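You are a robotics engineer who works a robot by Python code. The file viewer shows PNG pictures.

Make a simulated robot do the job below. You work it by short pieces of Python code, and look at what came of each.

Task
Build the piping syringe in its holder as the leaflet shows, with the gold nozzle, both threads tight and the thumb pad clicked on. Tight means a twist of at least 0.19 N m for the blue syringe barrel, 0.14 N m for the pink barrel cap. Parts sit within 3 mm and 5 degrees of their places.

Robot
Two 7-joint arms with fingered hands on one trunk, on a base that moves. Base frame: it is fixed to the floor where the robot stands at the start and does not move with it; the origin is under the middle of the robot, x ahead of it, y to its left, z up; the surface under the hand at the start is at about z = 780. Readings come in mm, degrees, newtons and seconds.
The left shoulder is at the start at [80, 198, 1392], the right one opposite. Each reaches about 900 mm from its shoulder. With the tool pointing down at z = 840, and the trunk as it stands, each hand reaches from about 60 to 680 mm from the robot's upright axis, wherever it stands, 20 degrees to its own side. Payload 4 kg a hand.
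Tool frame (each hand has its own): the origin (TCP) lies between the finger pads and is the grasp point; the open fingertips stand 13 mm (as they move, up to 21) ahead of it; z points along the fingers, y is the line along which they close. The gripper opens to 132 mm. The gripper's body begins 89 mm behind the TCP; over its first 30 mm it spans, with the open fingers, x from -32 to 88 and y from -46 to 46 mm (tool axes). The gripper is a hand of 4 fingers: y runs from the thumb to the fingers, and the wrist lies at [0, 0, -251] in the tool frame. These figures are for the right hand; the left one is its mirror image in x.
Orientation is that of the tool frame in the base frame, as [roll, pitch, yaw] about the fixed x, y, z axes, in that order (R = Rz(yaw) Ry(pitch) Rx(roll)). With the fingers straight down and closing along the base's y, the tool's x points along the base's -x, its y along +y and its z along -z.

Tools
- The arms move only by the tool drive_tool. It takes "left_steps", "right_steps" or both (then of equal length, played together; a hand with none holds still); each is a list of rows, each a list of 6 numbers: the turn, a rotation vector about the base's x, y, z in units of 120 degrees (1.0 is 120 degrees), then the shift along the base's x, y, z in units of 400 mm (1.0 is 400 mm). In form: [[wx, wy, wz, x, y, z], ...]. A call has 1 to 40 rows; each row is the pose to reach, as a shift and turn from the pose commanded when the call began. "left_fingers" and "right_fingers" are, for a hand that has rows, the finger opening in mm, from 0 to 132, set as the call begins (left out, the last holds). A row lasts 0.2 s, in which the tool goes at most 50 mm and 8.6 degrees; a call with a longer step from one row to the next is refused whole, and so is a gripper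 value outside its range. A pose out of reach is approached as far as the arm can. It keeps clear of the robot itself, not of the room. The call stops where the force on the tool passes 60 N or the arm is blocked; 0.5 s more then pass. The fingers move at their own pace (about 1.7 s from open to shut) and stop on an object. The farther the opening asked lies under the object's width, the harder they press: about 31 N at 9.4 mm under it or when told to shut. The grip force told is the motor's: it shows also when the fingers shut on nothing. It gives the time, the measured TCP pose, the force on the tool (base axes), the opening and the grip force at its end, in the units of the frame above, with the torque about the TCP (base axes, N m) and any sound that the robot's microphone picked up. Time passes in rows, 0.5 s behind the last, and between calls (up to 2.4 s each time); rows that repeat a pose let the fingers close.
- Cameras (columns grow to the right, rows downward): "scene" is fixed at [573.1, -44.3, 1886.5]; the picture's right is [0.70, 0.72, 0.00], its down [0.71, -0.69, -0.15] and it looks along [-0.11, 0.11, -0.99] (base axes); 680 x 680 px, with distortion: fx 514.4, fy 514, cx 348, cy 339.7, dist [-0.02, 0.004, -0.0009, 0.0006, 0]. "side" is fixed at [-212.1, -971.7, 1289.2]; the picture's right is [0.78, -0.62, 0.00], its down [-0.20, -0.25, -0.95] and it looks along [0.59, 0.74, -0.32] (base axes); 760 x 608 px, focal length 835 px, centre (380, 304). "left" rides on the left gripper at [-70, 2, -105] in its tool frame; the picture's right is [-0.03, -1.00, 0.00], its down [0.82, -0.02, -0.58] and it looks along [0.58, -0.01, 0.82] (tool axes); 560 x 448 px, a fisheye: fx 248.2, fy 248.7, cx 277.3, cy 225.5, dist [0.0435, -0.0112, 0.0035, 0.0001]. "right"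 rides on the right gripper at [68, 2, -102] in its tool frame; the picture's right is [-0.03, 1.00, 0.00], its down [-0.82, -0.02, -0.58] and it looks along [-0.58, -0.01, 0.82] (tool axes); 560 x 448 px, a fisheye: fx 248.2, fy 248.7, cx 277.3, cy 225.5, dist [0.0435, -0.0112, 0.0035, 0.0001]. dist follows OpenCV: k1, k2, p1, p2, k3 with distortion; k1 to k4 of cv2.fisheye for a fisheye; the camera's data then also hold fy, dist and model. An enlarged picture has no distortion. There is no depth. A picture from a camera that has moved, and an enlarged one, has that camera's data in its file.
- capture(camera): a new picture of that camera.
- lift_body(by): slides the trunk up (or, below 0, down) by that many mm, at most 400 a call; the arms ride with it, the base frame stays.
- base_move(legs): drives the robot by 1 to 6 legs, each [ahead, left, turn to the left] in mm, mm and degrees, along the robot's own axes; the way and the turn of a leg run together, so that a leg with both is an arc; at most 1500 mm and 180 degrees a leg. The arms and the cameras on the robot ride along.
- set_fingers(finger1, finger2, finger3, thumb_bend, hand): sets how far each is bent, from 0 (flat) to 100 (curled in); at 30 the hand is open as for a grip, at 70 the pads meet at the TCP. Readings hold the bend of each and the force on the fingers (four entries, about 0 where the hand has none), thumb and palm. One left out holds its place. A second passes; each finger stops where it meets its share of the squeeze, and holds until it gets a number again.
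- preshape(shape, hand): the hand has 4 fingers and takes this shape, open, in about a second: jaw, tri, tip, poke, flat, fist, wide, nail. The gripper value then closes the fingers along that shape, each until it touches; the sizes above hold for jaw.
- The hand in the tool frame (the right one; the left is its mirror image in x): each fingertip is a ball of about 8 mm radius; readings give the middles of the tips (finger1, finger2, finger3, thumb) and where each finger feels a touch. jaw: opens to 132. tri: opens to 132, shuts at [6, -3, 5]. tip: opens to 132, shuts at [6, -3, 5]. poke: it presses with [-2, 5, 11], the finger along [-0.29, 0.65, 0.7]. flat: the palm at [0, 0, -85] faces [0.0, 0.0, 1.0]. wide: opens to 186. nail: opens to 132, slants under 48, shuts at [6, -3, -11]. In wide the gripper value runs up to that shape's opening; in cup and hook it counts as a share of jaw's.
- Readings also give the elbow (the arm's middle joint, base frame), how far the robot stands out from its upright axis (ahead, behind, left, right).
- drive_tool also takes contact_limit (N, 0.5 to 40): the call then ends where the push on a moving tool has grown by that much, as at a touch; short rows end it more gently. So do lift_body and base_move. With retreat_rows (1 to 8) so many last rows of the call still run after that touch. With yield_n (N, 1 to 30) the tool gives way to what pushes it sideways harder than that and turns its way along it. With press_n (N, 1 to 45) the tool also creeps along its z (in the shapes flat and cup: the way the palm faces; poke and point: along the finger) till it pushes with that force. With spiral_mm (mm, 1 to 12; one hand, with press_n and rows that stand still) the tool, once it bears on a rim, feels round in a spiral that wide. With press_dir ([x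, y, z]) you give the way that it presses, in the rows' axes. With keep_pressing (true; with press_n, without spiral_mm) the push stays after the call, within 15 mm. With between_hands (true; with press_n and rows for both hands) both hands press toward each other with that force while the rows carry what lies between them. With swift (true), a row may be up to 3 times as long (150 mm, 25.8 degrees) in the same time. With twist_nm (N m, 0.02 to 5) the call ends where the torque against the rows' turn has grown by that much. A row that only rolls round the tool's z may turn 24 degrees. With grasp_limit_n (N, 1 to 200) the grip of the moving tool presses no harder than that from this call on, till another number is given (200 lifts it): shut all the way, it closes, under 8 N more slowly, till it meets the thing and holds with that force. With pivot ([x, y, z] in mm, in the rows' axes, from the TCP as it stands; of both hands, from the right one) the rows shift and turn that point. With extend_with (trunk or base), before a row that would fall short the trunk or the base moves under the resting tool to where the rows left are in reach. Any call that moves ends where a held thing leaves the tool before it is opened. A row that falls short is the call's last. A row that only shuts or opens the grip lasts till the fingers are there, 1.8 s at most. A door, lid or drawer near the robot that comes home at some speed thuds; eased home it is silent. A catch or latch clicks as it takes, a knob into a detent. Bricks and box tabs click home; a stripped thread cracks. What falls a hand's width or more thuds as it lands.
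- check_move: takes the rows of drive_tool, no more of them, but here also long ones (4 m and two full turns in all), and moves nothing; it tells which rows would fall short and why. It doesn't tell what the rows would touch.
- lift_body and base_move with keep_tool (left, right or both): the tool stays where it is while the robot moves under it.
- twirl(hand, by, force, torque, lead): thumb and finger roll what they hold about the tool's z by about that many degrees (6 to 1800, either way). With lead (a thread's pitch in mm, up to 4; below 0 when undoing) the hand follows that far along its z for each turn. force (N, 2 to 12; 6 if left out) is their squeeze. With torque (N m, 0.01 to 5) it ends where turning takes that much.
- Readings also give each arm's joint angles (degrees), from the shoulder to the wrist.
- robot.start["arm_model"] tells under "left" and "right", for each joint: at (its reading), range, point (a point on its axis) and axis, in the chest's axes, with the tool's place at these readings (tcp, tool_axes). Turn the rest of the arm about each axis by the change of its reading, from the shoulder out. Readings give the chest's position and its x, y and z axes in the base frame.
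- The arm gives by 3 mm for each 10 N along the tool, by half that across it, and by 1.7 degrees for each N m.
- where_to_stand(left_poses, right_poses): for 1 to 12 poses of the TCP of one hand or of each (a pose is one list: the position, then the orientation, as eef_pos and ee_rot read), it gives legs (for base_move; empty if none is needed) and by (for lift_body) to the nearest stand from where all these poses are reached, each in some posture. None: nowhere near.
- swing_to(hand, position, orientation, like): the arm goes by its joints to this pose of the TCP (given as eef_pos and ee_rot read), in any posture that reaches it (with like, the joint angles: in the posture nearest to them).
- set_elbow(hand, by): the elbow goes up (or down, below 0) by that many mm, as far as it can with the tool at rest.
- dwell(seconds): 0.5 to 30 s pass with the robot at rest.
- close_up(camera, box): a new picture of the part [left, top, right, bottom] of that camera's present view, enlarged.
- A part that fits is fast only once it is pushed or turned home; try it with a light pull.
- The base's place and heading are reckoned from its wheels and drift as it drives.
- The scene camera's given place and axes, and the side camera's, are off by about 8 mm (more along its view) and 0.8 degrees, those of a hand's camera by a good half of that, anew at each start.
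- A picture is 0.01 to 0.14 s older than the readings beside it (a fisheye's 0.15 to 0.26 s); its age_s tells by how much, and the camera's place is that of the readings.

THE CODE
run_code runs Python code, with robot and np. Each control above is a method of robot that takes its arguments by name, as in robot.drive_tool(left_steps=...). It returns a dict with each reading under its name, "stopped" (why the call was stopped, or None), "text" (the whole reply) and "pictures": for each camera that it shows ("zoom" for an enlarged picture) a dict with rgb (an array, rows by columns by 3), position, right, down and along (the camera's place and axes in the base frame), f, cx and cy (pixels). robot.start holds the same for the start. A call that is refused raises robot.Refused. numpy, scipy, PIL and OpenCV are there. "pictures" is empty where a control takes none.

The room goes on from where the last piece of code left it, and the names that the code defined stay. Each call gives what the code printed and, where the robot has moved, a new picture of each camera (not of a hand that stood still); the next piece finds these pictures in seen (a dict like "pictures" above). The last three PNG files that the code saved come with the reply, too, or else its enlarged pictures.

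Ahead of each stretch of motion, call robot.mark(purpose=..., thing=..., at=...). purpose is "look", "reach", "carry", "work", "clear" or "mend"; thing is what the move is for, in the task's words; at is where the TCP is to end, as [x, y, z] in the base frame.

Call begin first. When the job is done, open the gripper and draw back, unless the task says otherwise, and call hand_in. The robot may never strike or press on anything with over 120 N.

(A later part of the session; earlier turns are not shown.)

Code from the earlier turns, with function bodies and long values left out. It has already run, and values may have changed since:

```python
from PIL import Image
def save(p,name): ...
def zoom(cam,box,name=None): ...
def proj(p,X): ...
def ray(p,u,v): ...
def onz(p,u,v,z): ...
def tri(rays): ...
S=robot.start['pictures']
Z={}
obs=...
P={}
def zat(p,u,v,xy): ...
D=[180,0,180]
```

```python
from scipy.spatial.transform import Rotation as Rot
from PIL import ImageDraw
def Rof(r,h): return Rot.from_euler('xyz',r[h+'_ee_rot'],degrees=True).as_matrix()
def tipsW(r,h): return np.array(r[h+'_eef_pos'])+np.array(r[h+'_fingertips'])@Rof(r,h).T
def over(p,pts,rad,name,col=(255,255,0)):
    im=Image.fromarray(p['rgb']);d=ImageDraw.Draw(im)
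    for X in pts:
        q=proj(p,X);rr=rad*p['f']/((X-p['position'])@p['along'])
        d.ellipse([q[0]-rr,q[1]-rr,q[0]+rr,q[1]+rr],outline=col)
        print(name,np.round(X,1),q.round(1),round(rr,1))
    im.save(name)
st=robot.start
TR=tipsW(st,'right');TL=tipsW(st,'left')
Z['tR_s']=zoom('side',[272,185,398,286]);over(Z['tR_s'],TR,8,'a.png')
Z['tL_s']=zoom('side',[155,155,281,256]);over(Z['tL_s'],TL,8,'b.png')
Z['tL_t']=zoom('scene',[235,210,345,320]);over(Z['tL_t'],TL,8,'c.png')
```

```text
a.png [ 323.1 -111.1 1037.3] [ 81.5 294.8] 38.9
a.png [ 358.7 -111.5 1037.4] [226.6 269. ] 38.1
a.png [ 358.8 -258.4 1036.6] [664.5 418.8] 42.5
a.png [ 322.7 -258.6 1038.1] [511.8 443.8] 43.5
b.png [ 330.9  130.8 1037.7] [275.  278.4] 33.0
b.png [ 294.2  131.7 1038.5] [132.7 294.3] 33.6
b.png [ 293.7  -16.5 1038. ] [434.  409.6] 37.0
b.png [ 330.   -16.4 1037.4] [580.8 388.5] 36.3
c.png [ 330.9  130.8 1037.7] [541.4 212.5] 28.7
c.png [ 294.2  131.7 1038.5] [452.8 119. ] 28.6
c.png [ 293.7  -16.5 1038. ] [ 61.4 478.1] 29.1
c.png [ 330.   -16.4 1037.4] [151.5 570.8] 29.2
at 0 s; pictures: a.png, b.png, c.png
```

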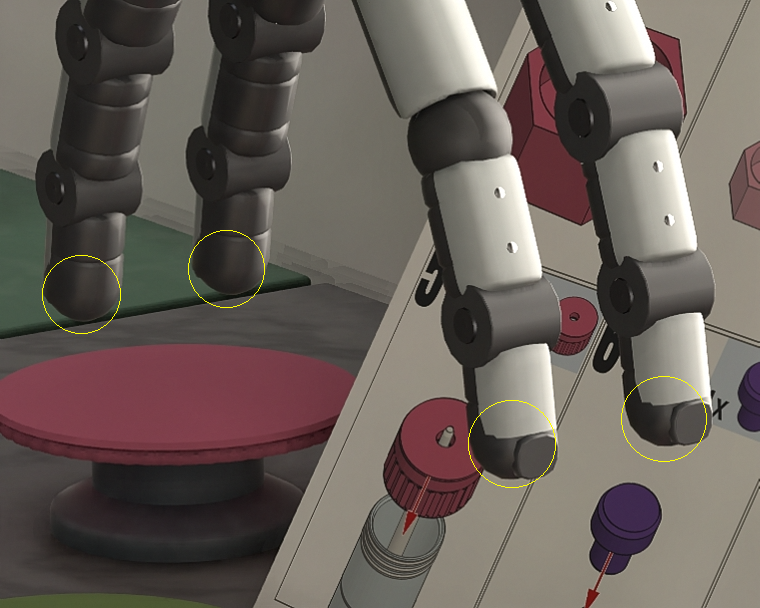

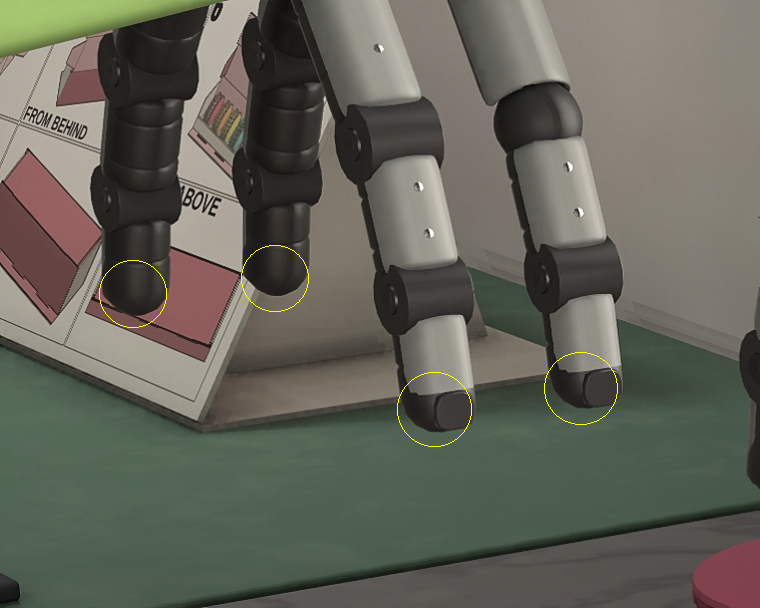

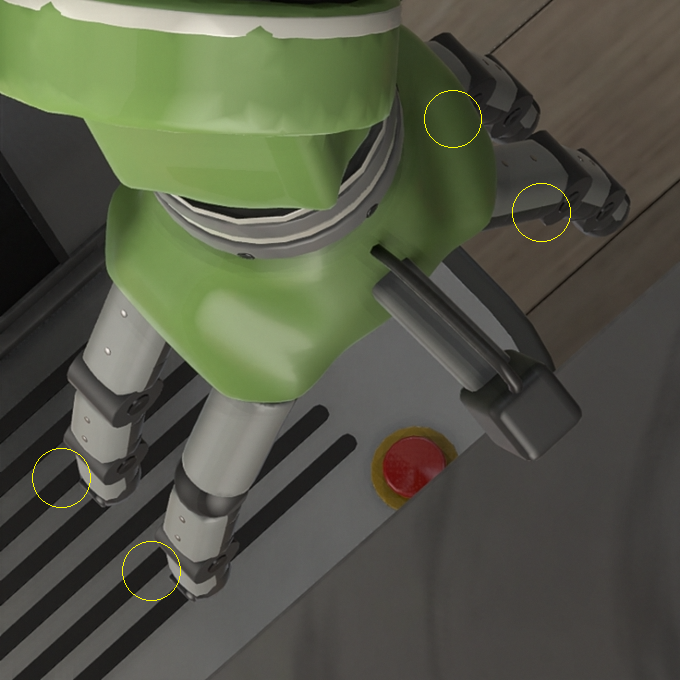

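```python
Z['r1']=zoom('right',[225,100,325,180],'a.png')
Z['r2']=zoom('right',[190,255,320,365],'b.png')
Z['r3']=zoom('right',[340,160,465,260],'c.png')
for k in ['r1','r2','r3']: print({a:b for a,b in Z[k].items() if a!='rgb'})
```

```text
{'position': array([ 272.5, -184.6, 1144.4]), 'right': array([ 2.610e-02,  9.997e-01, -3.000e-04]), 'down': array([ 0.8159, -0.0212,  0.5778]), 'along': array([ 0.5776, -0.0153, -0.8162]), 'f': 1267.2, 'cx': 293.2, 'cy': 747.8, 'age_s': 0.209}
{'position': array([ 272.5, -184.6, 1144.4]), 'right': array([ 2.610e-02,  9.997e-01, -3.000e-04]), 'down': array([ 0.8159, -0.0212,  0.5778]), 'along': array([ 0.5776, -0.0153, -0.8162]), 'f': 938.4, 'cx': 379.7, 'cy': -79.1, 'age_s': 0.209}
{'position': array([ 272.5, -184.6, 1144.4]), 'right': array([ 2.610e-02,  9.997e-01, -3.000e-04]), 'down': array([ 0.8159, -0.0212,  0.5778]), 'along': array([ 0.5776, -0.0153, -0.8162]), 'f': 821.8, 'cx': -211.8, 'cy': 344.9, 'age_s': 0.209}
at 0 s; pictures: a.png, b.png, c.png
```

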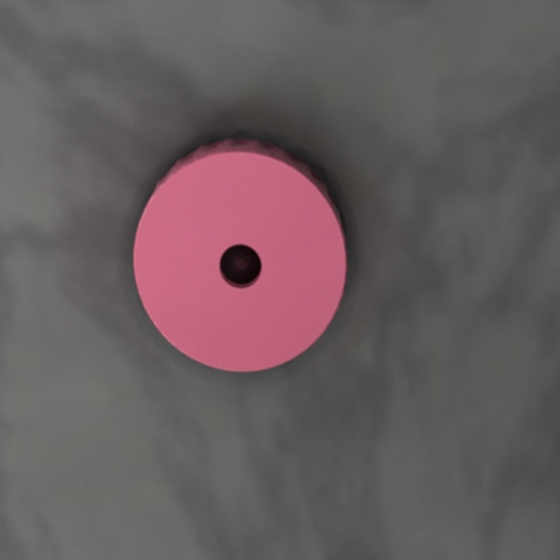

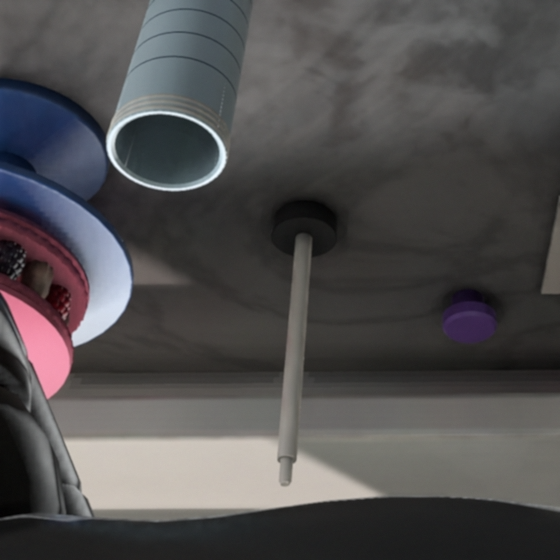

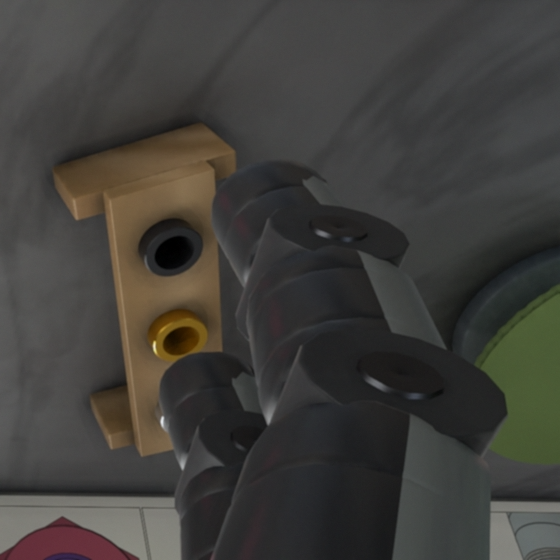

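```python
Z['l1']=zoom('left',[25,0,135,80],'a.png')
Z['l2']=zoom('left',[305,0,405,70],'b.png')
Z['l3']=zoom('left',[390,80,510,200],'c.png')
for k in ['l1','l2','l3']: print({a:b for a,b in Z[k].items() if a!='rgb'})
```

```text
{'position': array([ 381.1,   60.5, 1147.4]), 'right': array([ 0.0251, -0.9997, -0.001 ]), 'down': array([-0.8161, -0.0211,  0.5775]), 'along': array([-0.5773, -0.0136, -0.8163]), 'f': 393.2, 'cx': 843.2, 'cy': 843.2, 'age_s': 0.243}
{'position': array([ 381.1,   60.5, 1147.4]), 'right': array([ 0.0251, -0.9997, -0.001 ]), 'down': array([-0.8161, -0.0211,  0.5775]), 'along': array([-0.5773, -0.0136, -0.8163]), 'f': 846.1, 'cx': -103.4, 'cy': 1161.4, 'age_s': 0.243}
{'position': array([ 381.1,   60.5, 1147.4]), 'right': array([ 0.0251, -0.9997, -0.001 ]), 'down': array([-0.8161, -0.0211,  0.5775]), 'along': array([-0.5773, -0.0136, -0.8163]), 'f': 539.4, 'cx': -261.8, 'cy': 565.8, 'age_s': 0.243}
at 0 s; pictures: a.png, b.png, c.png
```

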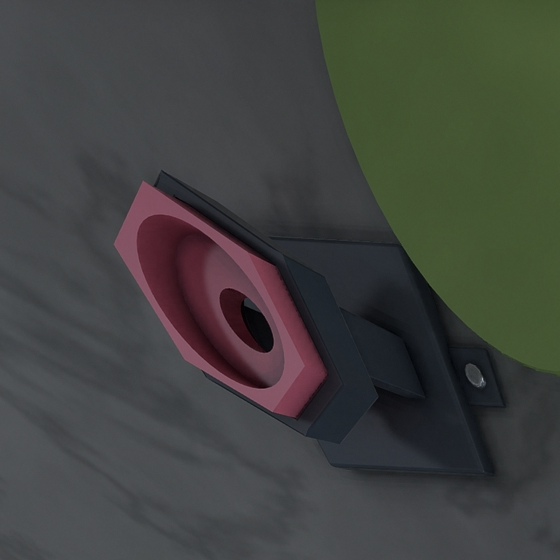

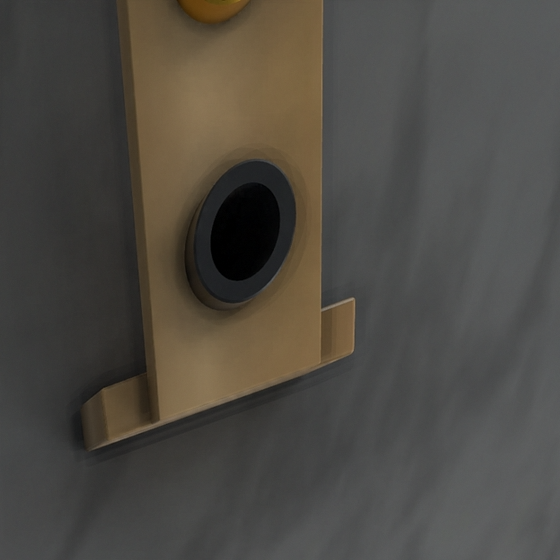

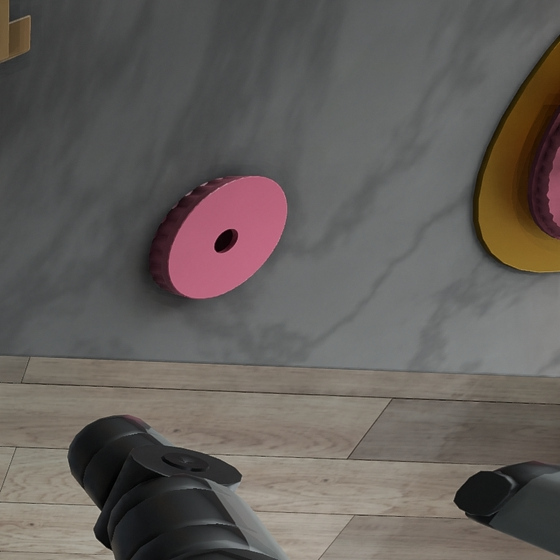

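```python
from scipy.optimize import least_squares
CAMS=['scene','side','left','right']
OBS=[]  # (cam,pic,u,v,point,sigma,stand,kind)
KNOWN={}
def add(cam,p,u,v,pt,s=0.5,stand=0,rad=None): 
    o,d=ray(p,u,v); Rc=np.array([p['right'],p['down'],p['along']]).T
    U,_,Vt=np.linalg.svd(Rc);Rc=U@Vt
    OBS.append(dict(cam=cam,o=o,dc=Rc.T@d,Rc=Rc,pt=pt,s=s,stand=stand,rad=rad))
for k,(a,b,da,db) in obs.items():
    add('scene',Z[a[0]],*a[1:],k); add('side',Z[b[0]],*b[1:],k)
nom=np.array([[18,74,5],[-18,74,5],[-18,-74,5],[18,-74,5.]])
for i in range(4):
    KNOWN['tR%d'%i]=(np.array(st['right_eef_pos'])+Rof(st,'right')@(nom[i]-[0,0.2*np.sign(nom[i][1]),0.3]),0,0.5)
    KNOWN['tL%d'%i]=(np.array(st['left_eef_pos'])+Rof(st,'left')@(nom[i]*[-1,1,1]-[0,0.2*np.sign(nom[i][1]),0.3]),0,0.5)
for i,uv in enumerate([(83,283),(228,256),(667,405),(514,436)]): add('side',Z['tR_s'],*uv,'tR%d'%i,0.6)
for i,uv in enumerate([(276,262),(134,282),(436,395),(582,372)]): add('side',Z['tL_s'],*uv,'tL%d'%i,0.6)
for i,uv in enumerate([(598,206),(510,112),(108,476),(198,570)]): add('scene',Z['tL_t'],*uv,'tL%d'%i,1.0)
add('right',Z['r1'],240.5,266,'cap');add('right',Z['r2'],167,149,'bar');add('right',Z['r2'],285.5,483,'pltip',0.8);add('right',Z['r2'],470,326,'pad',1);add('right',Z['r2'],304,236,'plbase',1)
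add('right',Z['r3'],172,252,'black');add('right',Z['r3'],180,340,'gold')
add('left',Z['l1'],208,297,'ring',1);add('left',Z['l2'],245,231,'black');add('left',Z['l3'],226,240,'cap')
add('left',Z['l1'],475,375,'screw',.7);add('scene',Z['hold_t'],188,471,'screw',.7);add('side',Z['hold_s'],457,467,'screw',.7)
for uv in [(213,205),(230,177),(268,161)]: add('right',Z['r3'],*uv,'tR0',0.4,rad=7.9)
for uv in [(159,390),(172,364),(205,352)]: add('right',Z['r3'],*uv,'tR1',0.4,rad=7.9)
for uv in [(68,455),(80,431),(112,416)]: add('left',Z['l3'],*uv,'tL3',0.4,rad=7.9)
for n,a,b in [('lf1',(621,368),(376,147)),('lf2',(430,543),(529,181)),('lf3',(363,456),(452,354)),('lf4',(511,328),(315,289))]:
    add('scene',S['scene'],*a,n,2.5);add('side',S['side'],*b,n,2.5)
CAL={c:np.zeros(6) for c in CAMS}; STAND={0:np.zeros(3)}; SC={0:np.zeros(3)}
def o2w(X,stand,ST=None):
    s=(ST or STAND)[stand]; c=SC[stand]
    return Rot.from_rotvec([0,0,s[2]]).apply(np.asarray(X,float)-c)+c+[s[0],s[1],0]
def w2o(X,stand):
    s=STAND[stand]; c=SC[stand]
    return Rot.from_rotvec([0,0,-s[2]]).apply(np.asarray(X,float)-c-[s[0],s[1],0])+c
def cray(ob,C,ST):
    c=C[ob['cam']]
    d=ob['Rc']@Rot.from_rotvec(c[:3]).apply(ob['dc']); o=ob['o']+ob['Rc']@c[3:]
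    if ob['cam'] in('left','right') and ob['stand']:
        o=o2w(o,ob['stand'],ST); d=Rot.from_rotvec([0,0,ST[ob['stand']][2]]).apply(d)
    return o,d
def BA(verbose=True):
    global CAL,STAND
    names=sorted({o['pt'] for o in OBS}); stands=[s for s in sorted(STAND) if s]
    x0=[CAL[c] for c in CAMS]+[STAND[s] for s in stands]
    for n in names:
        if n in KNOWN: x0.append(o2w(KNOWN[n][0],KNOWN[n][1]))
        elif n in P: x0.append(P[n])
        else: x0.append(tri([cray(o,CAL,STAND) for o in OBS if o['pt']==n])[0])
    x0=np.concatenate(x0)
    def unp(x):
        C={c:x[6*i:6*i+6] for i,c in enumerate(CAMS)};k=24;ST={0:np.zeros(3)}
        for s in stands: ST[s]=x[k:k+3];k+=3
        return C,ST,dict(zip(names,x[k:].reshape(-1,3)))
    def res(x,det=False):
        C,ST,X=unp(x);r=[];dd=[]
        for ob in OBS:
            o,d=cray(ob,C,ST);e=np.cross(X[ob['pt']]-o,d)
            if ob['rad']: e=np.array([np.linalg.norm(e)-ob['rad']])
            r.append(e/ob['s']);dd.append((ob['cam'],ob['pt'],round(float(np.linalg.norm(e)),1)))
        for c in CAMS:
            k=1 if c in('scene','side') else .55
            r.append(C[c][:3]/np.radians(.6*k));r.append(C[c][3:]/(np.array([6,6,10])*k))
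        for s in stands: r.append(ST[s]/[6,6,.01])
        for n in names:
            if n in KNOWN: r.append((X[n]-o2w(KNOWN[n][0],KNOWN[n][1],ST))/KNOWN[n][2])
        return dd if det else np.concatenate(r)
    sol=least_squares(res,x0,x_scale='jac',loss='soft_l1',f_scale=2)
    CAL,STAND,X=unp(sol.x);P.update(X)
    cov=np.linalg.inv(sol.jac.T@sol.jac);sd=unp(np.sqrt(np.diag(cov)))[2]
    if verbose:
        for c in CAMS: print(c,np.degrees(CAL[c][:3]).round(2),CAL[c][3:].round(1))
        for s in stands: print('stand',s,STAND[s][:2].round(1),np.degrees(STAND[s][2]).round(2))
        for n in names:
            if n not in KNOWN: print(n,X[n].round(1),sd[n].round(1))
        print([d for d in res(sol.x,True) if d[2]>0.8], 'cost',sol.cost)
BA()
def cor(cam,p):
    c=CAL[cam];Rc=np.array([p['right'],p['down'],p['along']]).T
    U,_,Vt=np.linalg.svd(Rc);Rc=U@Vt
    R2=Rc@Rot.from_rotvec(c[:3]).as_matrix();q=dict(p)
    q['position']=np.array(p['position'])+Rc@c[3:];q['right'],q['down'],q['along']=R2.T
    return q
print('bar bottom',zat(cor('side',Z['bar_s']),384,524,P['bar']))
print('cap bottom',zat(cor('side',Z['cap_s']),377,341,P['cap']))
print('gold flange bottom',zat(cor('side',Z['noz_s']),386,244,P['gold']),'tip',zat(cor('side',Z['noz_s']),388,361,P['gold']))
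q=cor('side',Z['pl_s'])
print('pl shoulder',zat(q,438,77,P['pltip']),'bottom',zat(q,401,531,P['pltip']))
print('pad disc bottom',zat(q,322,335,P['pad']),'bottom',zat(q,320,369,P['pad']))
```

```text
scene [-0.12 -0.77 -0.87] [-1.9 -4.1 11.7]
side [-0.07 -0.04 -0.25] [0.6 0.7 2.3]
left [-0.28 -0.32 -0.11] [-1.8  2.9  6.8]
right [0.02 0.02 0.22] [ -0.6  -1.7 -13.6]
bar [ 552.  -278.   900.8] [1.  1.4 1.1]
black [442.7 -20.9 837.6] [0.8 0.8 1. ]
cap [ 354.3 -201.2  800.3] [0.9 1.  1. ]
gold [490.2  -6.2 837.6] [1.  0.9 1.1]
lf1 [ 806.8  324.6 1048.5] [3.3 3.3 3.4]
lf2 [ 789.2  -89.1 1044.6] [2.8 2.6 3.1]
lf3 [639.6 -83.2 785.5] [2.6 2.5 3.3]
lf4 [662.5 334.5 782.4] [3.  3.3 3.7]
pad [ 838.6 -141.8  804.9] [1.9 1.8 2.2]
plbase [ 751.6 -244.8  796.1] [1.6 1.8 1.9]
pltip [ 751.2 -245.   937.9] [1.4 1.7 1.7]
ring [462.8 349.1 861. ] [1.4 1.6 1.4]
screw [461.4 287.8 789.5] [1.4 1.6 1.7]
silver [537.8   8.6 837.7] [1.1 1.  1.3]
[('scene', 'tL1', 1.1), ('left', 'ring', 1.4)] cost 15.364179435883965
bar bottom [ 551.98894287 -278.06793587  783.31749471]
cap bottom [ 354.0352142  -200.96610993  781.86409823]
gold flange bottom [490.07028508  -6.07679766 828.61678945] tip [490.24163933  -6.20125191 796.56966478]
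pl shoulder [ 751.33298948 -245.13724439  926.2312929 ] bottom [ 751.84006877 -245.81062783  784.068286  ]
pad disc bottom [ 838.76087815 -142.00808971  795.44267772] bottom [ 838.90572337 -142.19164791  783.48636316]
at 0 s; pictures: none, as the robot has not moved
```

```python
Z['r4']=zoom('right',[105,170,205,270],'a.png')
Z['l4']=zoom('left',[95,150,195,250],'b.png')
Z['l5']=zoom('left',[385,155,485,255],'c.png')
def outline(cam,p,C,rad,draw,col=(255,255,0)):
    q=cor(cam,p);d=C-q['position'];L=np.linalg.norm(d);d=d/L
    a=np.cross(d,[.3,.5,.8]);a/=np.linalg.norm(a);b=np.cross(d,a);al=np.arcsin(rad/L)
    t=np.linspace(0,2*np.pi,40)
    pts=q['position']+100*(np.cos(al)*d+np.sin(al)*(np.outer(np.cos(t),a)+np.outer(np.sin(t),b)))
    for u,v in proj(q,pts): draw.ellipse([u-1,v-1,u+1,v+1],fill=col)
for k,cam,n,pre in [('r4','right','a.png','tR'),('l4','left','b.png','tL'),('l5','left','c.png','tL')]:
    im=Image.fromarray(np.clip(Z[k]['rgb']*1.6,0,255).astype(np.uint8));d=ImageDraw.Draw(im)
    for i in range(4): outline(cam,Z[k],P[pre+str(i)],7.9,d)
    im.save(n)
```

```text
at 0 s; pictures: a.png, b.png, c.png
```

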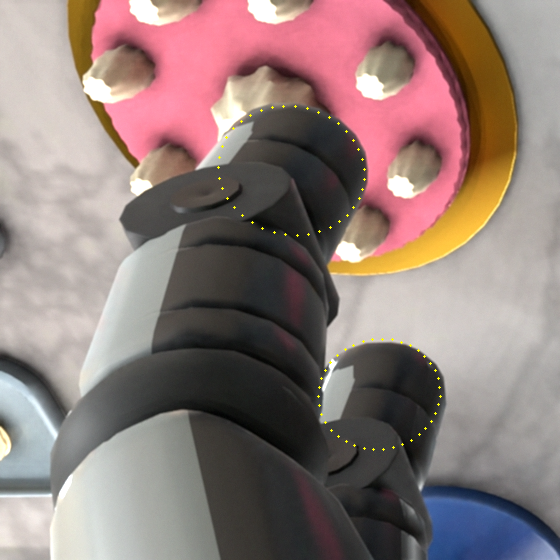

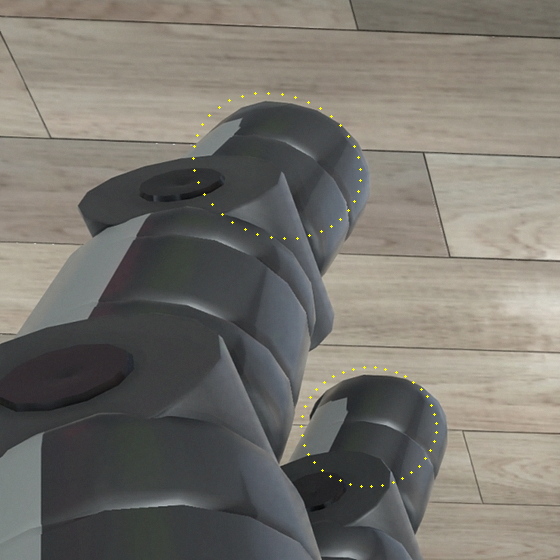

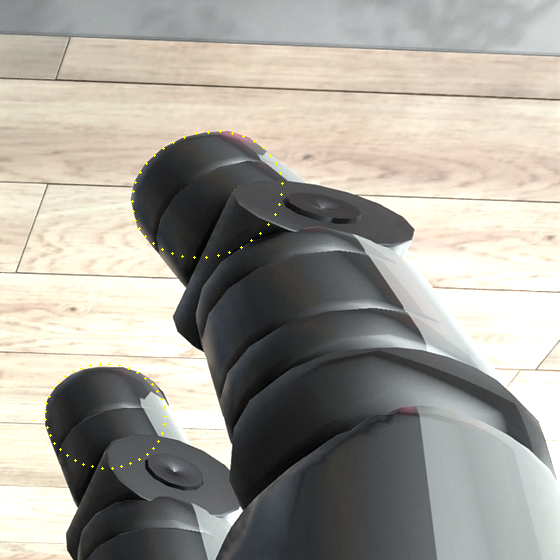

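```python
for uv in [(285,105),(345,127),(367,175)]: add('right',Z['r4'],*uv,'tR3',0.4,rad=7.9)
for uv in [(385,342),(428,356),(445,397)]: add('right',Z['r4'],*uv,'tR2',0.4,rad=7.9)
for uv in [(275,101),(340,122),(369,178)]: add('left',Z['l4'],*uv,'tL0',0.4,rad=7.9)
for uv in [(378,376),(428,388),(447,428)]: add('left',Z['l4'],*uv,'tL1',0.4,rad=7.9)
for uv in [(105,366),(62,381),(46,415)]: add('left',Z['l5'],*uv,'tL2',0.4,rad=7.9)
BA()
AM=st['arm_model']
def fk(h,q):
    m=AM[h];R=np.eye(3);t=np.zeros(3);pts=[]
    for i in range(7):
        p=np.array(m['point'][i]);a=np.array(m['axis'][i]);a=a/np.linalg.norm(a)
        pts.append(R@p+t)
        Ri=Rot.from_rotvec(a*np.radians(q[i]-m['at'][i])).as_matrix()
        t=R@(p-Ri@p)+t;R=R@Ri
    return R@np.array(m['tcp'])+t,R@np.array(m['tool_axes']).T,np.array(pts)
def Rdown(yaw): return Rot.from_euler('xyz',[180,0,yaw],degrees=True).as_matrix()
def ik(h,pos,R,base,q0=None,chz=1390.6):
    Rb=Rot.from_euler('z',base[2],degrees=True).as_matrix();c=np.array([base[0]+1.4,base[1],chz])
    p=Rb.T@(np.array(pos)-c);Rt=Rb.T@R;m=AM[h];rg=np.array(m['range']);q0=np.array(m['at'] if q0 is None else q0,float)
    def f(q):
        a,b,_=fk(h,q);return np.r_[a-p,300*Rot.from_matrix(b@Rt.T).as_rotvec(),0.01*(q-q0)]
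    s=least_squares(f,np.clip(q0,rg[:,0]+.1,rg[:,1]-.1),bounds=(rg[:,0],rg[:,1]))
    return s.x,np.linalg.norm(s.fun[:6]),fk(h,s.x)[2]@Rb.T+c
np.set_printoptions(suppress=True,linewidth=160)
for base in [(170,180,0),(200,150,0)]:
    print(base)
    for n,pos,yaw in [('hold',[463,349,950],240),('holdhi',[463,349,1120],240),('holdlo',[463,349,990],150),('cap',[354,-201,803],150),('bar',[552,-278,890],150),('pl',[751,-245,925],180)]:
        q,e,pts=ik('right',pos,Rdown(yaw),base);print(n,q.round(0),round(e,1),pts[2].round(0),pts[3].round(0))
for n,pos,yaw in [('noz',[490,-6,845],194),('ring',[463,349,870],230)]:
    q,e,pts=ik('left',pos,Rdown(yaw),(0,0,0));print(n,q.round(0),round(e,1),pts[2].round(0),pts[3].round(0))
```

```text
scene [-0.14 -0.73 -0.81] [-2.4 -4.2 10.4]
side [-0.05  0.03 -0.27] [-0.4  1.1  0.8]
left [-0.4  -0.31  0.02] [-2.5  2.3  5.8]
right [-0.01 -0.02  0.26] [ -0.8  -1.8 -14.1]
bar [ 552.  -278.6  901. ] [1.  0.9 1.1]
black [443.  -20.9 837.4] [0.8 0.6 1. ]
cap [ 354.2 -201.5  800.2] [0.9 0.7 1. ]
gold [490.6  -6.4 837.5] [0.9 0.8 1.1]
lf1 [ 807.8  324.5 1048.9] [3.1 3.2 3.4]
lf2 [ 789.6  -89.7 1045.1] [2.7 2.4 3.1]
lf3 [640.1 -83.7 785.5] [2.5 2.4 3.3]
lf4 [663.5 334.5 782.3] [2.8 3.3 3.7]
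pad [ 839.2 -142.5  805.1] [1.8 1.3 2.1]
plbase [ 752.  -245.6  796.3] [1.6 1.3 1.9]
pltip [ 751.6 -245.8  938.3] [1.3 1.2 1.6]
ring [463.6 349.4 860.9] [1.2 1.6 1.4]
screw [462.1 288.1 789.3] [1.3 1.5 1.6]
silver [538.3   8.4 837.7] [1.  0.8 1.3]
[('scene', 'tL1', 1.4), ('left', 'ring', 1.7)] cost 17.5661901531903
(170, 180, 0)
hold [-60. -10.  58.  59. 127. 138.  37.] 0.0 [ 237.  -42. 1225.] [ 312.   88. 1142.]
holdhi [-60.  -9.  95.  33. 106. 164.  16.] 11.2 [ 237.  -41. 1225.] [ 322.  106. 1248.]
holdlo [-60.  -2.  47.  73. 106. 164. 106.] 0.0 [ 247.  -23. 1223.] [ 320.  101. 1130.]
cap [ 61. -53.  57.  80. 149. 100.  28.] 0.0 [ 185.  100. 1290.] [ 207.   60. 1125.]
bar [ 41. -15.  56.  60. 136. 124.  36.] 0.0 [ 217.   12. 1229.] [ 320.  -77. 1124.]
pl [ 24.  29.  30.  36. 141. 116.  27.] 0.0 [ 324.  -51. 1243.] [ 472. -118. 1187.]
(200, 150, 0)
hold [-65.  -6.  56.  58. 128. 138.  43.] 0.0 [ 274.  -63. 1224.] [ 337.   75. 1143.]
holdhi [-65.  -6.  95.  29. 106. 164.  21.] 2.3 [ 274.  -63. 1224.] [ 344.   90. 1257.]
holdlo [-65.   2.  43.  73. 106. 164. 111.] 0.0 [ 283.  -42. 1223.] [ 343.   89. 1130.]
cap [ 65. -61.  56.  85. 151.  97.  26.] 0.0 [ 217.   85. 1309.] [ 227.   66. 1139.]
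bar [ 40. -26.  60.  67. 136. 125.  35.] 0.0 [ 224.    0. 1240.] [ 318.  -79. 1120.]
pl [ 23.  15.  41.  43. 138. 123.  25.] 0.0 [ 321.  -64. 1229.] [ 468. -126. 1165.]
noz [-26.   3.  41.  47. 144. 111. -86.] 0.0 [  89.  194. 1223.] [ 216.  130. 1127.]
ring [  22.  -11.   52.   56.  140.  119. -102.] 0.0 [  50.  185. 1226.] [ 177.  236. 1123.]
at 0 s; pictures: none, as the robot has not moved
```

```python
from scipy.interpolate import PchipInterpolator
LAST=st
CMD={'left':[np.array([311.6,58.2,1042.3]),Rdown(180)],'right':[np.array([340.6,-185.5,1042.2]),Rdown(180)]}
YAW={'left':180.,'right':180.}
def show(r,hs=('left','right')):
    print('t',r['clock'],'stopped',r['stopped'])
    for h in hs:
        print(h,r[h+'_eef_pos'],r[h+'_ee_rot'],'F',r[h+'_force'],'M',r[h+'_moment'],'w',r[h+'_width'],'g',r[h+'_grip_force'])
        print('  tips',r[h+'_fingertips'],'ff',r[h+'_finger forces'],'q',r[h+'_joint angles'])
    known=set(k for k in st.keys())
    for ln in r['text'].split('\n'):
        if ln.split(':')[0] not in known: print('  >>',ln)
def path(h,wps,vmax=42,wmax=8.0,n=None,ease=True):
    """wps: list of [x,y,z,yaw]; smooth curve from the commanded pose; returns (n,4)"""
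    W=np.array([np.r_[CMD[h][0],YAW[h]]]+[list(w) for w in wps],float)
    seg=np.maximum(np.linalg.norm(np.diff(W[:,:3],axis=0),axis=1)/vmax,np.abs(np.diff(W[:,3]))/wmax)+1e-6
    s=np.r_[0,np.cumsum(seg)];f=PchipInterpolator(s,W,axis=0)
    ss=np.linspace(0,s[-1],600);Q=f(ss)
    c=np.r_[0,np.cumsum(np.maximum(np.linalg.norm(np.diff(Q[:,:3],axis=0),axis=1)/vmax,np.abs(np.diff(Q[:,3]))/wmax)+1e-9)]
    N=n or int(np.ceil(c[-1]+(1.6 if ease and c[-1]>1.5 else 0)))
    w=np.ones(N)
    if ease and N>=4: w[0]=.55;w[-1]=.25;w[-2]=.65
    u=np.cumsum(w)/w.sum()*c[-1]
    return f(np.interp(u,c,ss))
def rows(h,Q):
    p0,R0=CMD[h];out=[]
    Rfix=Rdown(YAW[h])@R0.T
    for i,q in enumerate(Q):
        a=(i+1)/len(Q)
        Rr=Rot.from_euler('z',q[3]-YAW[h],degrees=True)*Rot.from_rotvec(Rot.from_matrix(Rfix).as_rotvec()*a)
        rv=Rr.as_rotvec();dy=np.radians(q[3]-YAW[h])
        if abs(dy)>np.pi*0.98: rv=np.array([0,0,dy])
        out.append([float(x) for x in np.r_[np.degrees(rv)/120,(q[:3]-p0)/400]])
    return out
def sync(h,r):
    CMD[h][0]=np.array(r[h+'_eef_pos'],float)
    y=r[h+'_ee_rot'][2];YAW[h]=y+360*np.round((YAW[h]-y)/360);CMD[h][1]=Rdown(YAW[h])
def go(left=None,right=None,quiet=False,**kw):
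    global LAST
    a={}
    for h,Q in(('left',left),('right',right)):
        if Q is not None: a[h+'_steps']=rows(h,np.array(Q,float))
    r=robot.drive_tool(**a,**kw);LAST=r
    for h,Q in(('left',left),('right',right)):
        if Q is not None:
            Q=np.array(Q,float);CMD[h]=[Q[-1,:3].copy(),Rdown(Q[-1,3])];YAW[h]=Q[-1,3]
    if not quiet: show(r,[h for h,Q in(('left',left),('right',right)) if Q is not None])
    return r
def still(h,n): return np.tile(np.r_[CMD[h][0],YAW[h]],(n,1))
robot.mark(purpose='reach',thing='gold nozzle',at=[485,-5,845])
r=robot.preshape(shape='tri',hand='left');show(r,['left'])
off=Rdown(197)@np.array([-6,-3,0])
tgt=P['gold']-off;print(tgt)
Q=path('left',[[tgt[0]-25,tgt[1]+9,945,195],[tgt[0],tgt[1],885,197]])
print(Q.round(0))
r=go(left=Q,left_fingers=42)
```

```text
t 0.9 stopped None
left [312.1, 58.0, 1042.5] [179.9, -0.1, 179.9] F [-0.4, -0.2, 0.2] M [-0.02, 0.05, -0.02] w 131.9 g 0.1
  tips [[-18.6, 73.3, 5.1], [18.1, 74.2, 4.3], [18.4, -74.0, 4.6], [-17.9, -73.9, 5.2]] ff [0.0, 0.0, 0.0, 0.0, 0.1, 0.0] q [-30.9, -58.7, 93.6, 82.1, 109.6, 159.8, -129.5]
[483.9387193   -5.25232006 837.49937817]
[[ 331.   51. 1037.  182.]
 [ 366.   38. 1024.  186.]
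 [ 399.   26. 1005.  189.]
 [ 428.   15.  981.  192.]
 [ 454.    6.  952.  195.]
 [ 473.   -1.  919.  196.]
 [ 481.   -4.  894.  197.]
 [ 484.   -5.  885.  197.]]
t 3.0 stopped None
left [485.4, -5.2, 885.8] [179.9, 0.0, -163.1] F [-0.2, -0.3, -0.6] M [0.0, 0.05, 0.0] w 36.3 g 0.0
  tips [[-17.7, 21.2, 3.1], [17.8, 20.7, 2.8], [18.2, -20.1, 3.9], [-18.7, -25.3, 4.8]] ff [0.0, 0.1, 0.0, 0.0, 0.0, 0.1] q [-26.6, 1.0, 42.9, 54.6, 138.1, 121.9, -88.5]
  >> left joints allow a turn about the tool's z of: [90.0, -260.0]
at 3 s; pictures: scene, left, side
```

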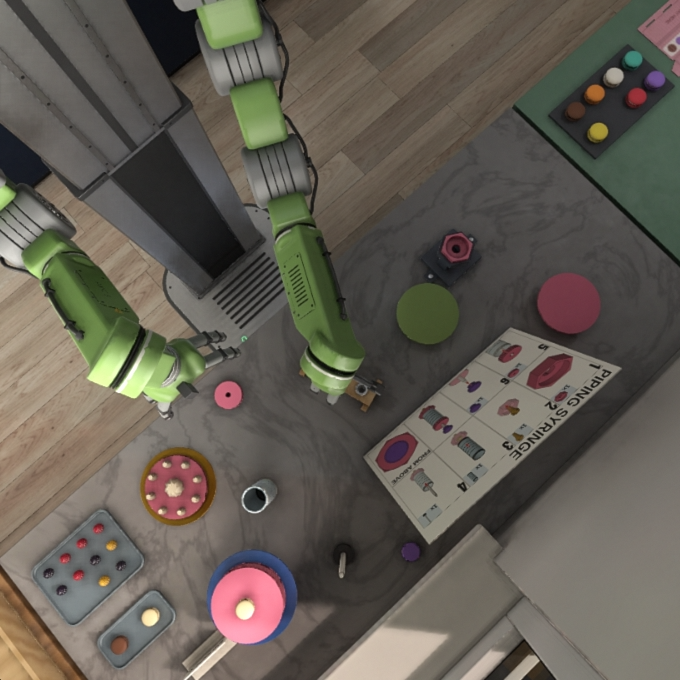

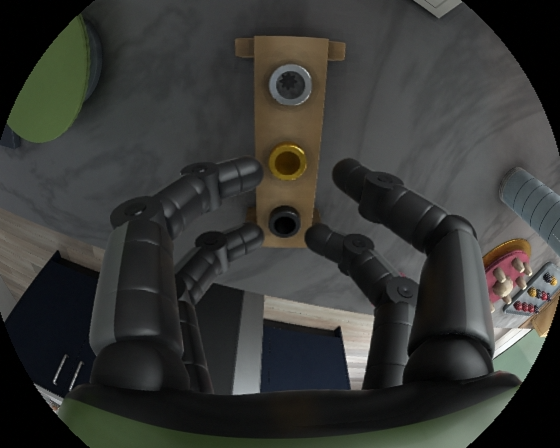

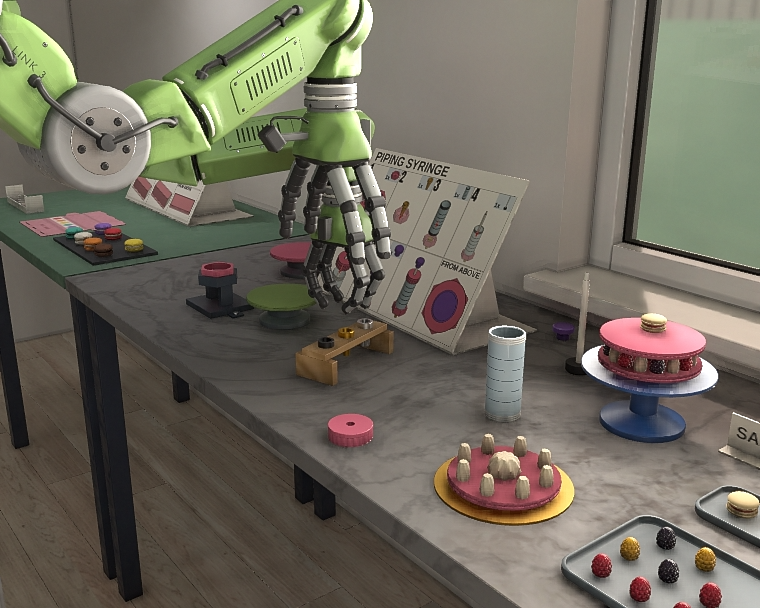

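```python
r=robot.capture(camera='left');print(r['text']);print(r.keys())
print(LAST['text'])
Z['l6']=zoom('left',[205,110,375,280],'a.png')
Z['s6']=zoom('side',[285,245,411,346],'b.png')
```

```text
taken
dict_keys(['stopped', 'text', 'taken', 'pictures'])
clock: 3.0
left_eef_pos: [485.4, -5.2, 885.8]
left_ee_rot: [179.9, 0.0, -163.1]
left_force: [-0.2, -0.3, -0.6]
left_moment: [0.0, 0.05, 0.0]
left_width: 36.3
left_grip_force: 0.0
left_shape: tri
left_bend: [63.0, 63.0, 63.0, 58.0]
left_finger forces: [0.0, 0.1, 0.0, 0.0, 0.0, 0.1]
left_fingertips: [[-17.7, 21.2, 3.1], [17.8, 20.7, 2.8], [18.2, -20.1, 3.9], [-18.7, -25.3, 4.8]]
left_joint angles: [-26.6, 1.0, 42.9, 54.6, 138.1, 121.9, -88.5]
left_elbow: [209.7, 134.0, 1129.0]
right_eef_pos: [341.0, -186.6, 1042.1]
right_ee_rot: [-180.0, -0.1, 180.0]
right_force: [0.3, 0.3, 0.9]
right_moment: [-0.02, -0.02, 0.0]
right_width: 132.1
right_grip_force: 0.0
right_shape: jaw
right_bend: [30.0, 30.0, 30.0, 30.0]
right_finger forces: [0.0, 0.0, 0.1, 0.0, 0.0, 0.0]
right_fingertips: [[18.0, 73.8, 4.7], [-17.6, 73.4, 4.6], [-17.7, -73.5, 5.4], [18.4, -73.7, 3.9]]
right_joint angles: [-2.5, -60.7, 92.3, 85.8, 108.2, 161.3, 20.8]
right_elbow: [49.2, -195.8, 1184.6]
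left joints allow a turn about the tool's z of: [90.0, -260.0]
trunk travel left (down, up): [-801.0, 39.0]
robot x, y, heading: [-1.3, -0.4, -0.1]
stands out: [579.0, 275.0, 288.0, 275.0]
chest position: [1.1, -0.8, 1391.2]
chest axes: [[1.0, 0.0, -0.0012], [0.0, 1.0, 0.0005], [0.0012, -0.0005, 1.0]]
at 3 s; pictures: a.png, b.png
```

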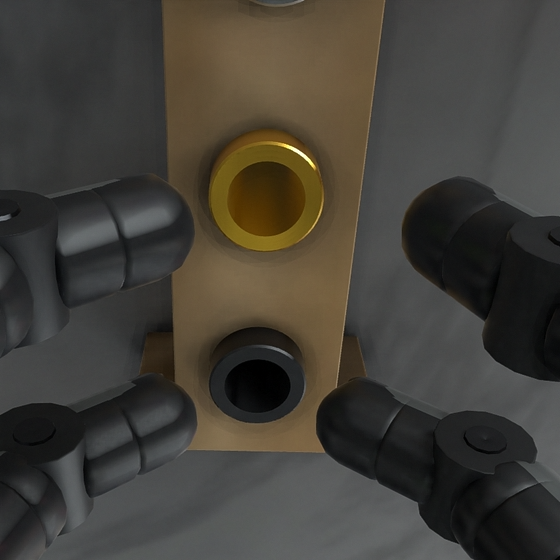

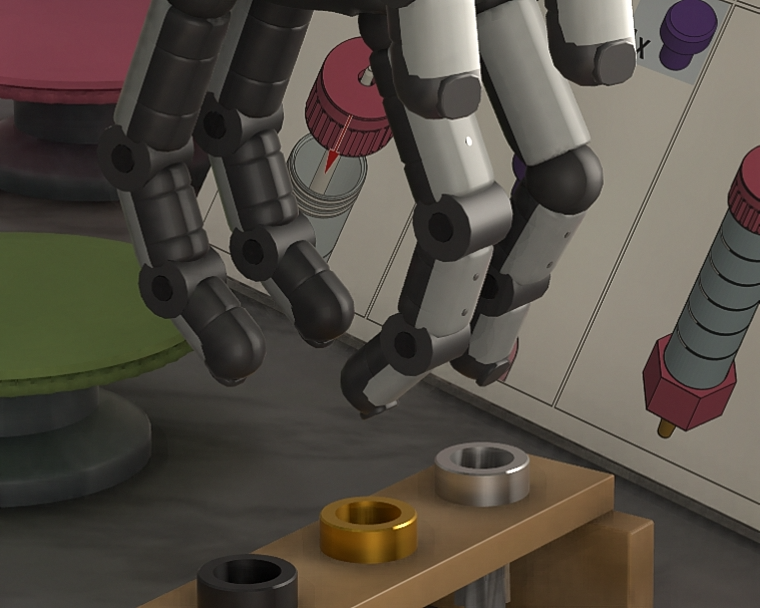

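```python
def circ_center(cam,p,pts,z):
    q=cor(cam,p);X=np.array([onz(q,u,v,z) for u,v in pts])[:,:2]
    A=np.c_[2*X,np.ones(len(X))];s=np.linalg.lstsq(A,(X**2).sum(1),rcond=None)[0]
    r=np.sqrt(s[2]+s[0]**2+s[1]**2)
    return np.r_[s[:2],z],r,np.abs(np.linalg.norm(X-s[:2],axis=1)-r).max()
print(circ_center('left',Z['l6'],[(228,198),(305,200),(267,161),(267,237)],837.5))
print(circ_center('left',Z['l6'],[(226,384),(291,385),(258,359),(258,410)],837.5))
add('left',Z['l6'],266.5,200,'gold',0.7);add('left',Z['l6'],258.5,385,'black',0.7)
BA()
im=Image.fromarray(Z['l6']['rgb']);d=ImageDraw.Draw(im)
for X in tipsW(LAST,'left'): outline('left',Z['l6'],X,7.9,d)
im.save('a.png')
print(Z['l6']['position'], np.array(LAST['left_eef_pos'])+Rof(LAST,'left')@[-70,2,-105], CMD['left'][0]+CMD['left'][1]@[-70,2,-105])
```

```text
(array([492.01562046,  -7.3294065 , 837.5       ]), np.float64(8.277251876383039), np.float64(0.1174308420243193))
(array([445.94150285, -21.72855277, 837.5       ]), np.float64(8.000085694813848), np.float64(0.1422986139981841))
scene [-0.25 -0.63 -0.74] [-3.5 -5.3  7.2]
side [-0.07  0.17 -0.32] [-2.2  1.1 -3.8]
left [-0.24 -0.33  0.08] [-2.7  2.6  5.6]
right [-0.1  -0.21  0.28] [ -0.3  -2.  -14.2]
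bar [ 552.9 -279.9  900.9] [0.8 0.8 1. ]
black [444.  -21.3 836.4] [0.7 0.5 0.8]
cap [ 354.6 -202.3  799.4] [0.8 0.7 0.8]
gold [491.6  -6.8 836.8] [0.7 0.6 1. ]
lf1 [ 810.3  325.2 1049. ] [2.9 3.1 3.4]
lf2 [ 791.3  -90.7 1045.7] [2.6 2.4 3. ]
lf3 [641.8 -84.5 784.8] [2.4 2.3 3.2]
lf4 [666.  335.4 781.1] [2.6 3.1 3.6]
pad [ 841.6 -143.9  804.7] [1.3 1.1 2. ]
plbase [ 753.9 -247.3  795.9] [1.2 1.1 1.8]
pltip [ 753.1 -247.3  938.5] [1.1 1.1 1.5]
ring [465.  350.6 859.9] [1.  1.2 1.3]
screw [463.6 289.  788. ] [1.1 1.2 1.5]
silver [539.5   8.1 837. ] [0.8 0.7 1.2]
[('scene', 'tL1', 1.6), ('scene', 'tL2', 0.9), ('left', 'ring', 1.5), ('left', 'black', 1.2)] cost 21.06258831443842
[551.9  16.6 990.2] [551.84882131  16.88743265 990.80333073] [550.2953088   17.12630878 990.        ]
at 3 s; pictures: a.png
```

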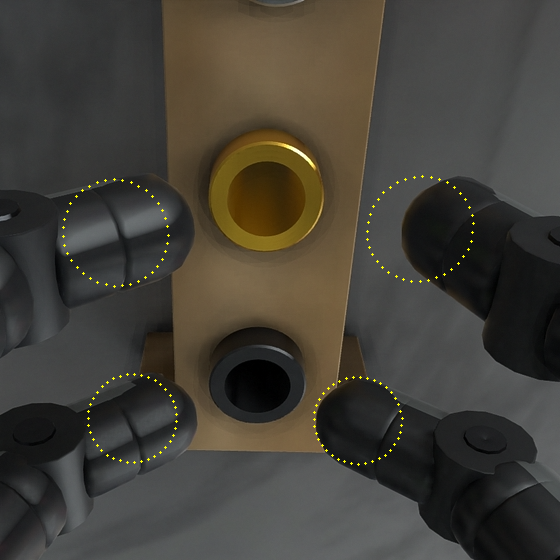

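```python
r=robot.dwell(seconds=0.5);LAST=r;show(r,['left']);print(r['left_bend'])
Z['l7']=zoom('left',[205,110,375,280])
im=Image.fromarray(Z['l7']['rgb']);d=ImageDraw.Draw(im)
for X in tipsW(LAST,'left'): outline('left',Z['l7'],X,7.9,d)
im.save('a.png')
```

```text
t 3.5 stopped None
left [487.2, -5.9, 885.1] [-180.0, 0.1, -163.1] F [0.4, -0.1, 0.4] M [0.02, 0.0, 0.0] w 41.0 g 0.0
  tips [[-18.0, 27.9, 5.3], [17.6, 28.2, 5.3], [17.9, -29.0, 4.6], [-18.9, -29.0, 5.2]] ff [0.0, 0.0, 0.0, 0.0, 0.0, 0.0] q [-26.5, 1.0, 42.8, 54.6, 138.2, 121.7, -88.4]
  >> left_mean force: [-0.11, 0.29, 0.26]
  >> right_mean force: [0.13, 0.04, 0.18]
[58.0, 58.0, 57.0, 58.0]
at 3 s; pictures: scene, left, side, a.png
```

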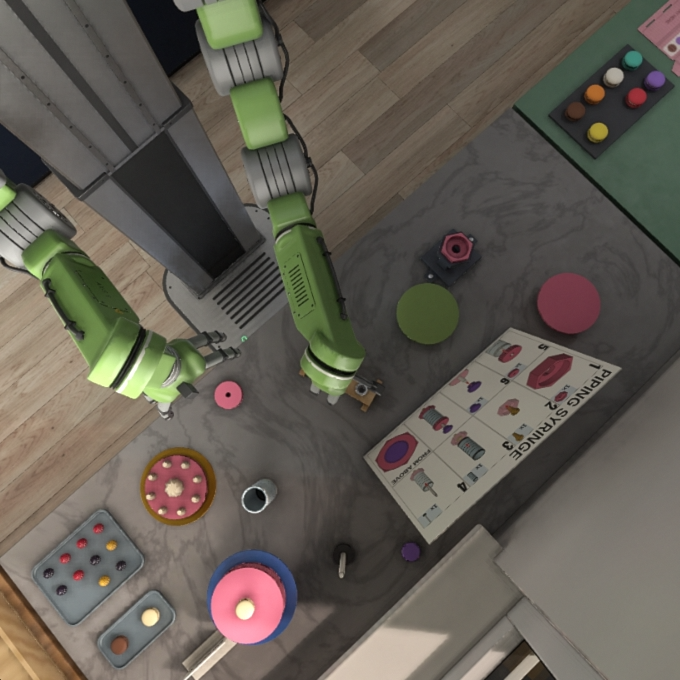

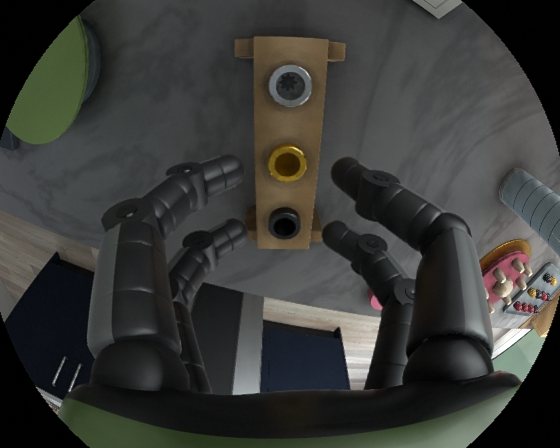

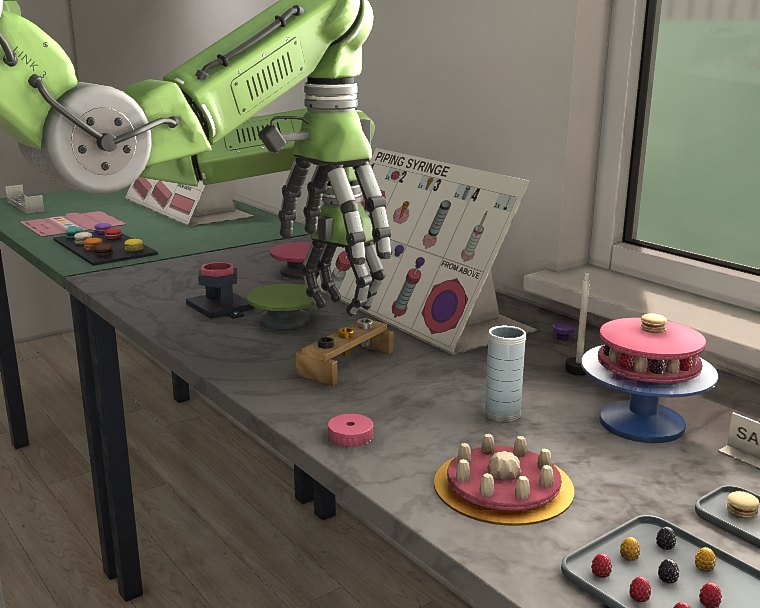

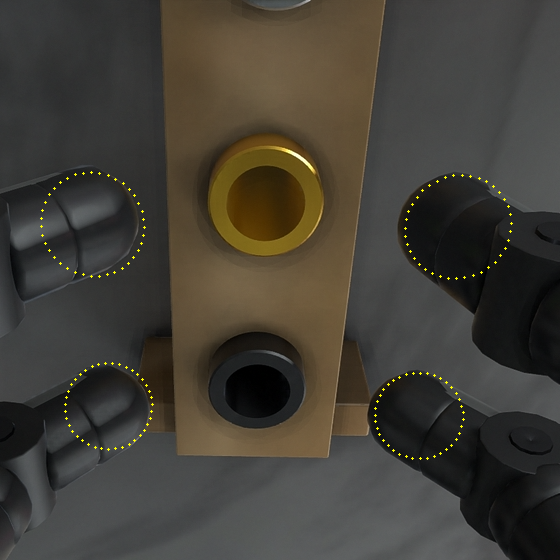

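```python
OBS=OBS[:-2]
add('left',Z['l7'],265.8,204,'gold',0.7);add('left',Z['l7'],257.5,390,'black',0.7)
BA(False)
CAMOFF={'left':np.array([-70,2,-105.]),'right':np.array([68,2,-102.])}
CAMR={}
for h in('left','right'):
    p=S[h];CAMR[h]=Rdown(180).T@np.array([p['right'],p['down'],p['along']]).T
def toolpose(h,p):
    Rc=np.array([p['right'],p['down'],p['along']]).T
    R=Rot.from_matrix(Rc@CAMR[h].T).as_matrix()
    return np.array(p['position'])-R@CAMOFF[h],R
print(toolpose('left',Z['l7'])[0],toolpose('left',Z['l6'])[0],toolpose('left',S['left'])[0],toolpose('right',S['right'])[0])
print(circ_center('left',Z['l7'],[(226.5,203),(305,204),(266,166),(266,241)],P['gold'][2]))
print(P['gold'],P['ring'],CAL['left'])
```

```text
[486.94915091  -4.23594262 886.00999139] [485.43110555  -6.21565229 885.36521531] [ 311.1   58.5 1042.4] [ 340.5 -186.6 1042.4]
(array([491.91322328,  -5.68939304, 836.27472837]), np.float64(8.450370598099559), np.float64(0.009050434554868758))
[491.65224246  -5.81626919 836.27472837] [464.53401518 351.51041664 859.79434388] [-0.00514282 -0.00683672 -0.00097992 -2.36343351  2.63300597  5.66996026]
at 3 s; pictures: none, as the robot has not moved
```

```python
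robot.mark(purpose='reach',thing='gold nozzle',at=[491.7,-6,840.5])
c=CMD['left'][0]+[5.0,-1.5,0]
Q=np.array([[c[0]-2,c[1]+.6,876,197],[c[0]-.5,c[1],864,197],[c[0],c[1],853,197],[c[0],c[1],845,197],[c[0],c[1],842,197]])
r=go(left=Q,left_fingers=23)
r=go(left=still('left',4),press_n=2.5)
Z['l8']=zoom('left',[215,125,355,265],'a.png')
Z['s8']=zoom('side',[285,275,411,376],'b.png')
```

```text
t 5.5 stopped None
left [487.9, -6.5, 839.8] [-180.0, 0.1, -163.1] F [-0.5, -0.1, -0.1] M [-0.01, -0.01, -0.01] w 23.0 g 0.0
  tips [[-17.8, 18.5, 5.2], [18.5, 19.2, 4.9], [17.9, -19.6, 5.4], [-18.0, -18.7, 4.8]] ff [0.0, 0.0, 0.1, 0.1, 0.1, 0.1] q [-26.6, 4.6, 35.3, 52.1, 143.5, 112.1, -83.1]
  >> left joints allow a turn about the tool's z of: [90.0, -260.0]
t 6.5 stopped None
left [488.8, -7.0, 840.0] [-180.0, 0.1, -163.1] F [-0.6, -0.4, 2.5] M [0.03, 0.05, 0.01] w 23.1 g 0.0
  tips [[-17.8, 18.5, 5.2], [18.5, 19.2, 4.9], [17.9, -19.6, 5.4], [-18.0, -18.7, 4.8]] ff [1.3, 1.5, 0.8, 0.1, 0.1, 0.1] q [-26.5, 4.9, 35.0, 51.9, 143.6, 111.8, -83.0]
  >> left_mean force: [-0.09, -0.21, 1.13]
  >> left_touch: [[-18.9, 18.0, 13.9], [18.9, 17.4, 14.3], [19.1, -18.4, 13.8], -]
  >> right_mean force: [0.21, 0.04, 0.03]
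  >> left joints allow a turn about the tool's z of: [90.0, -260.0]
at 7 s; pictures: scene, left, side, a.png, b.png
```

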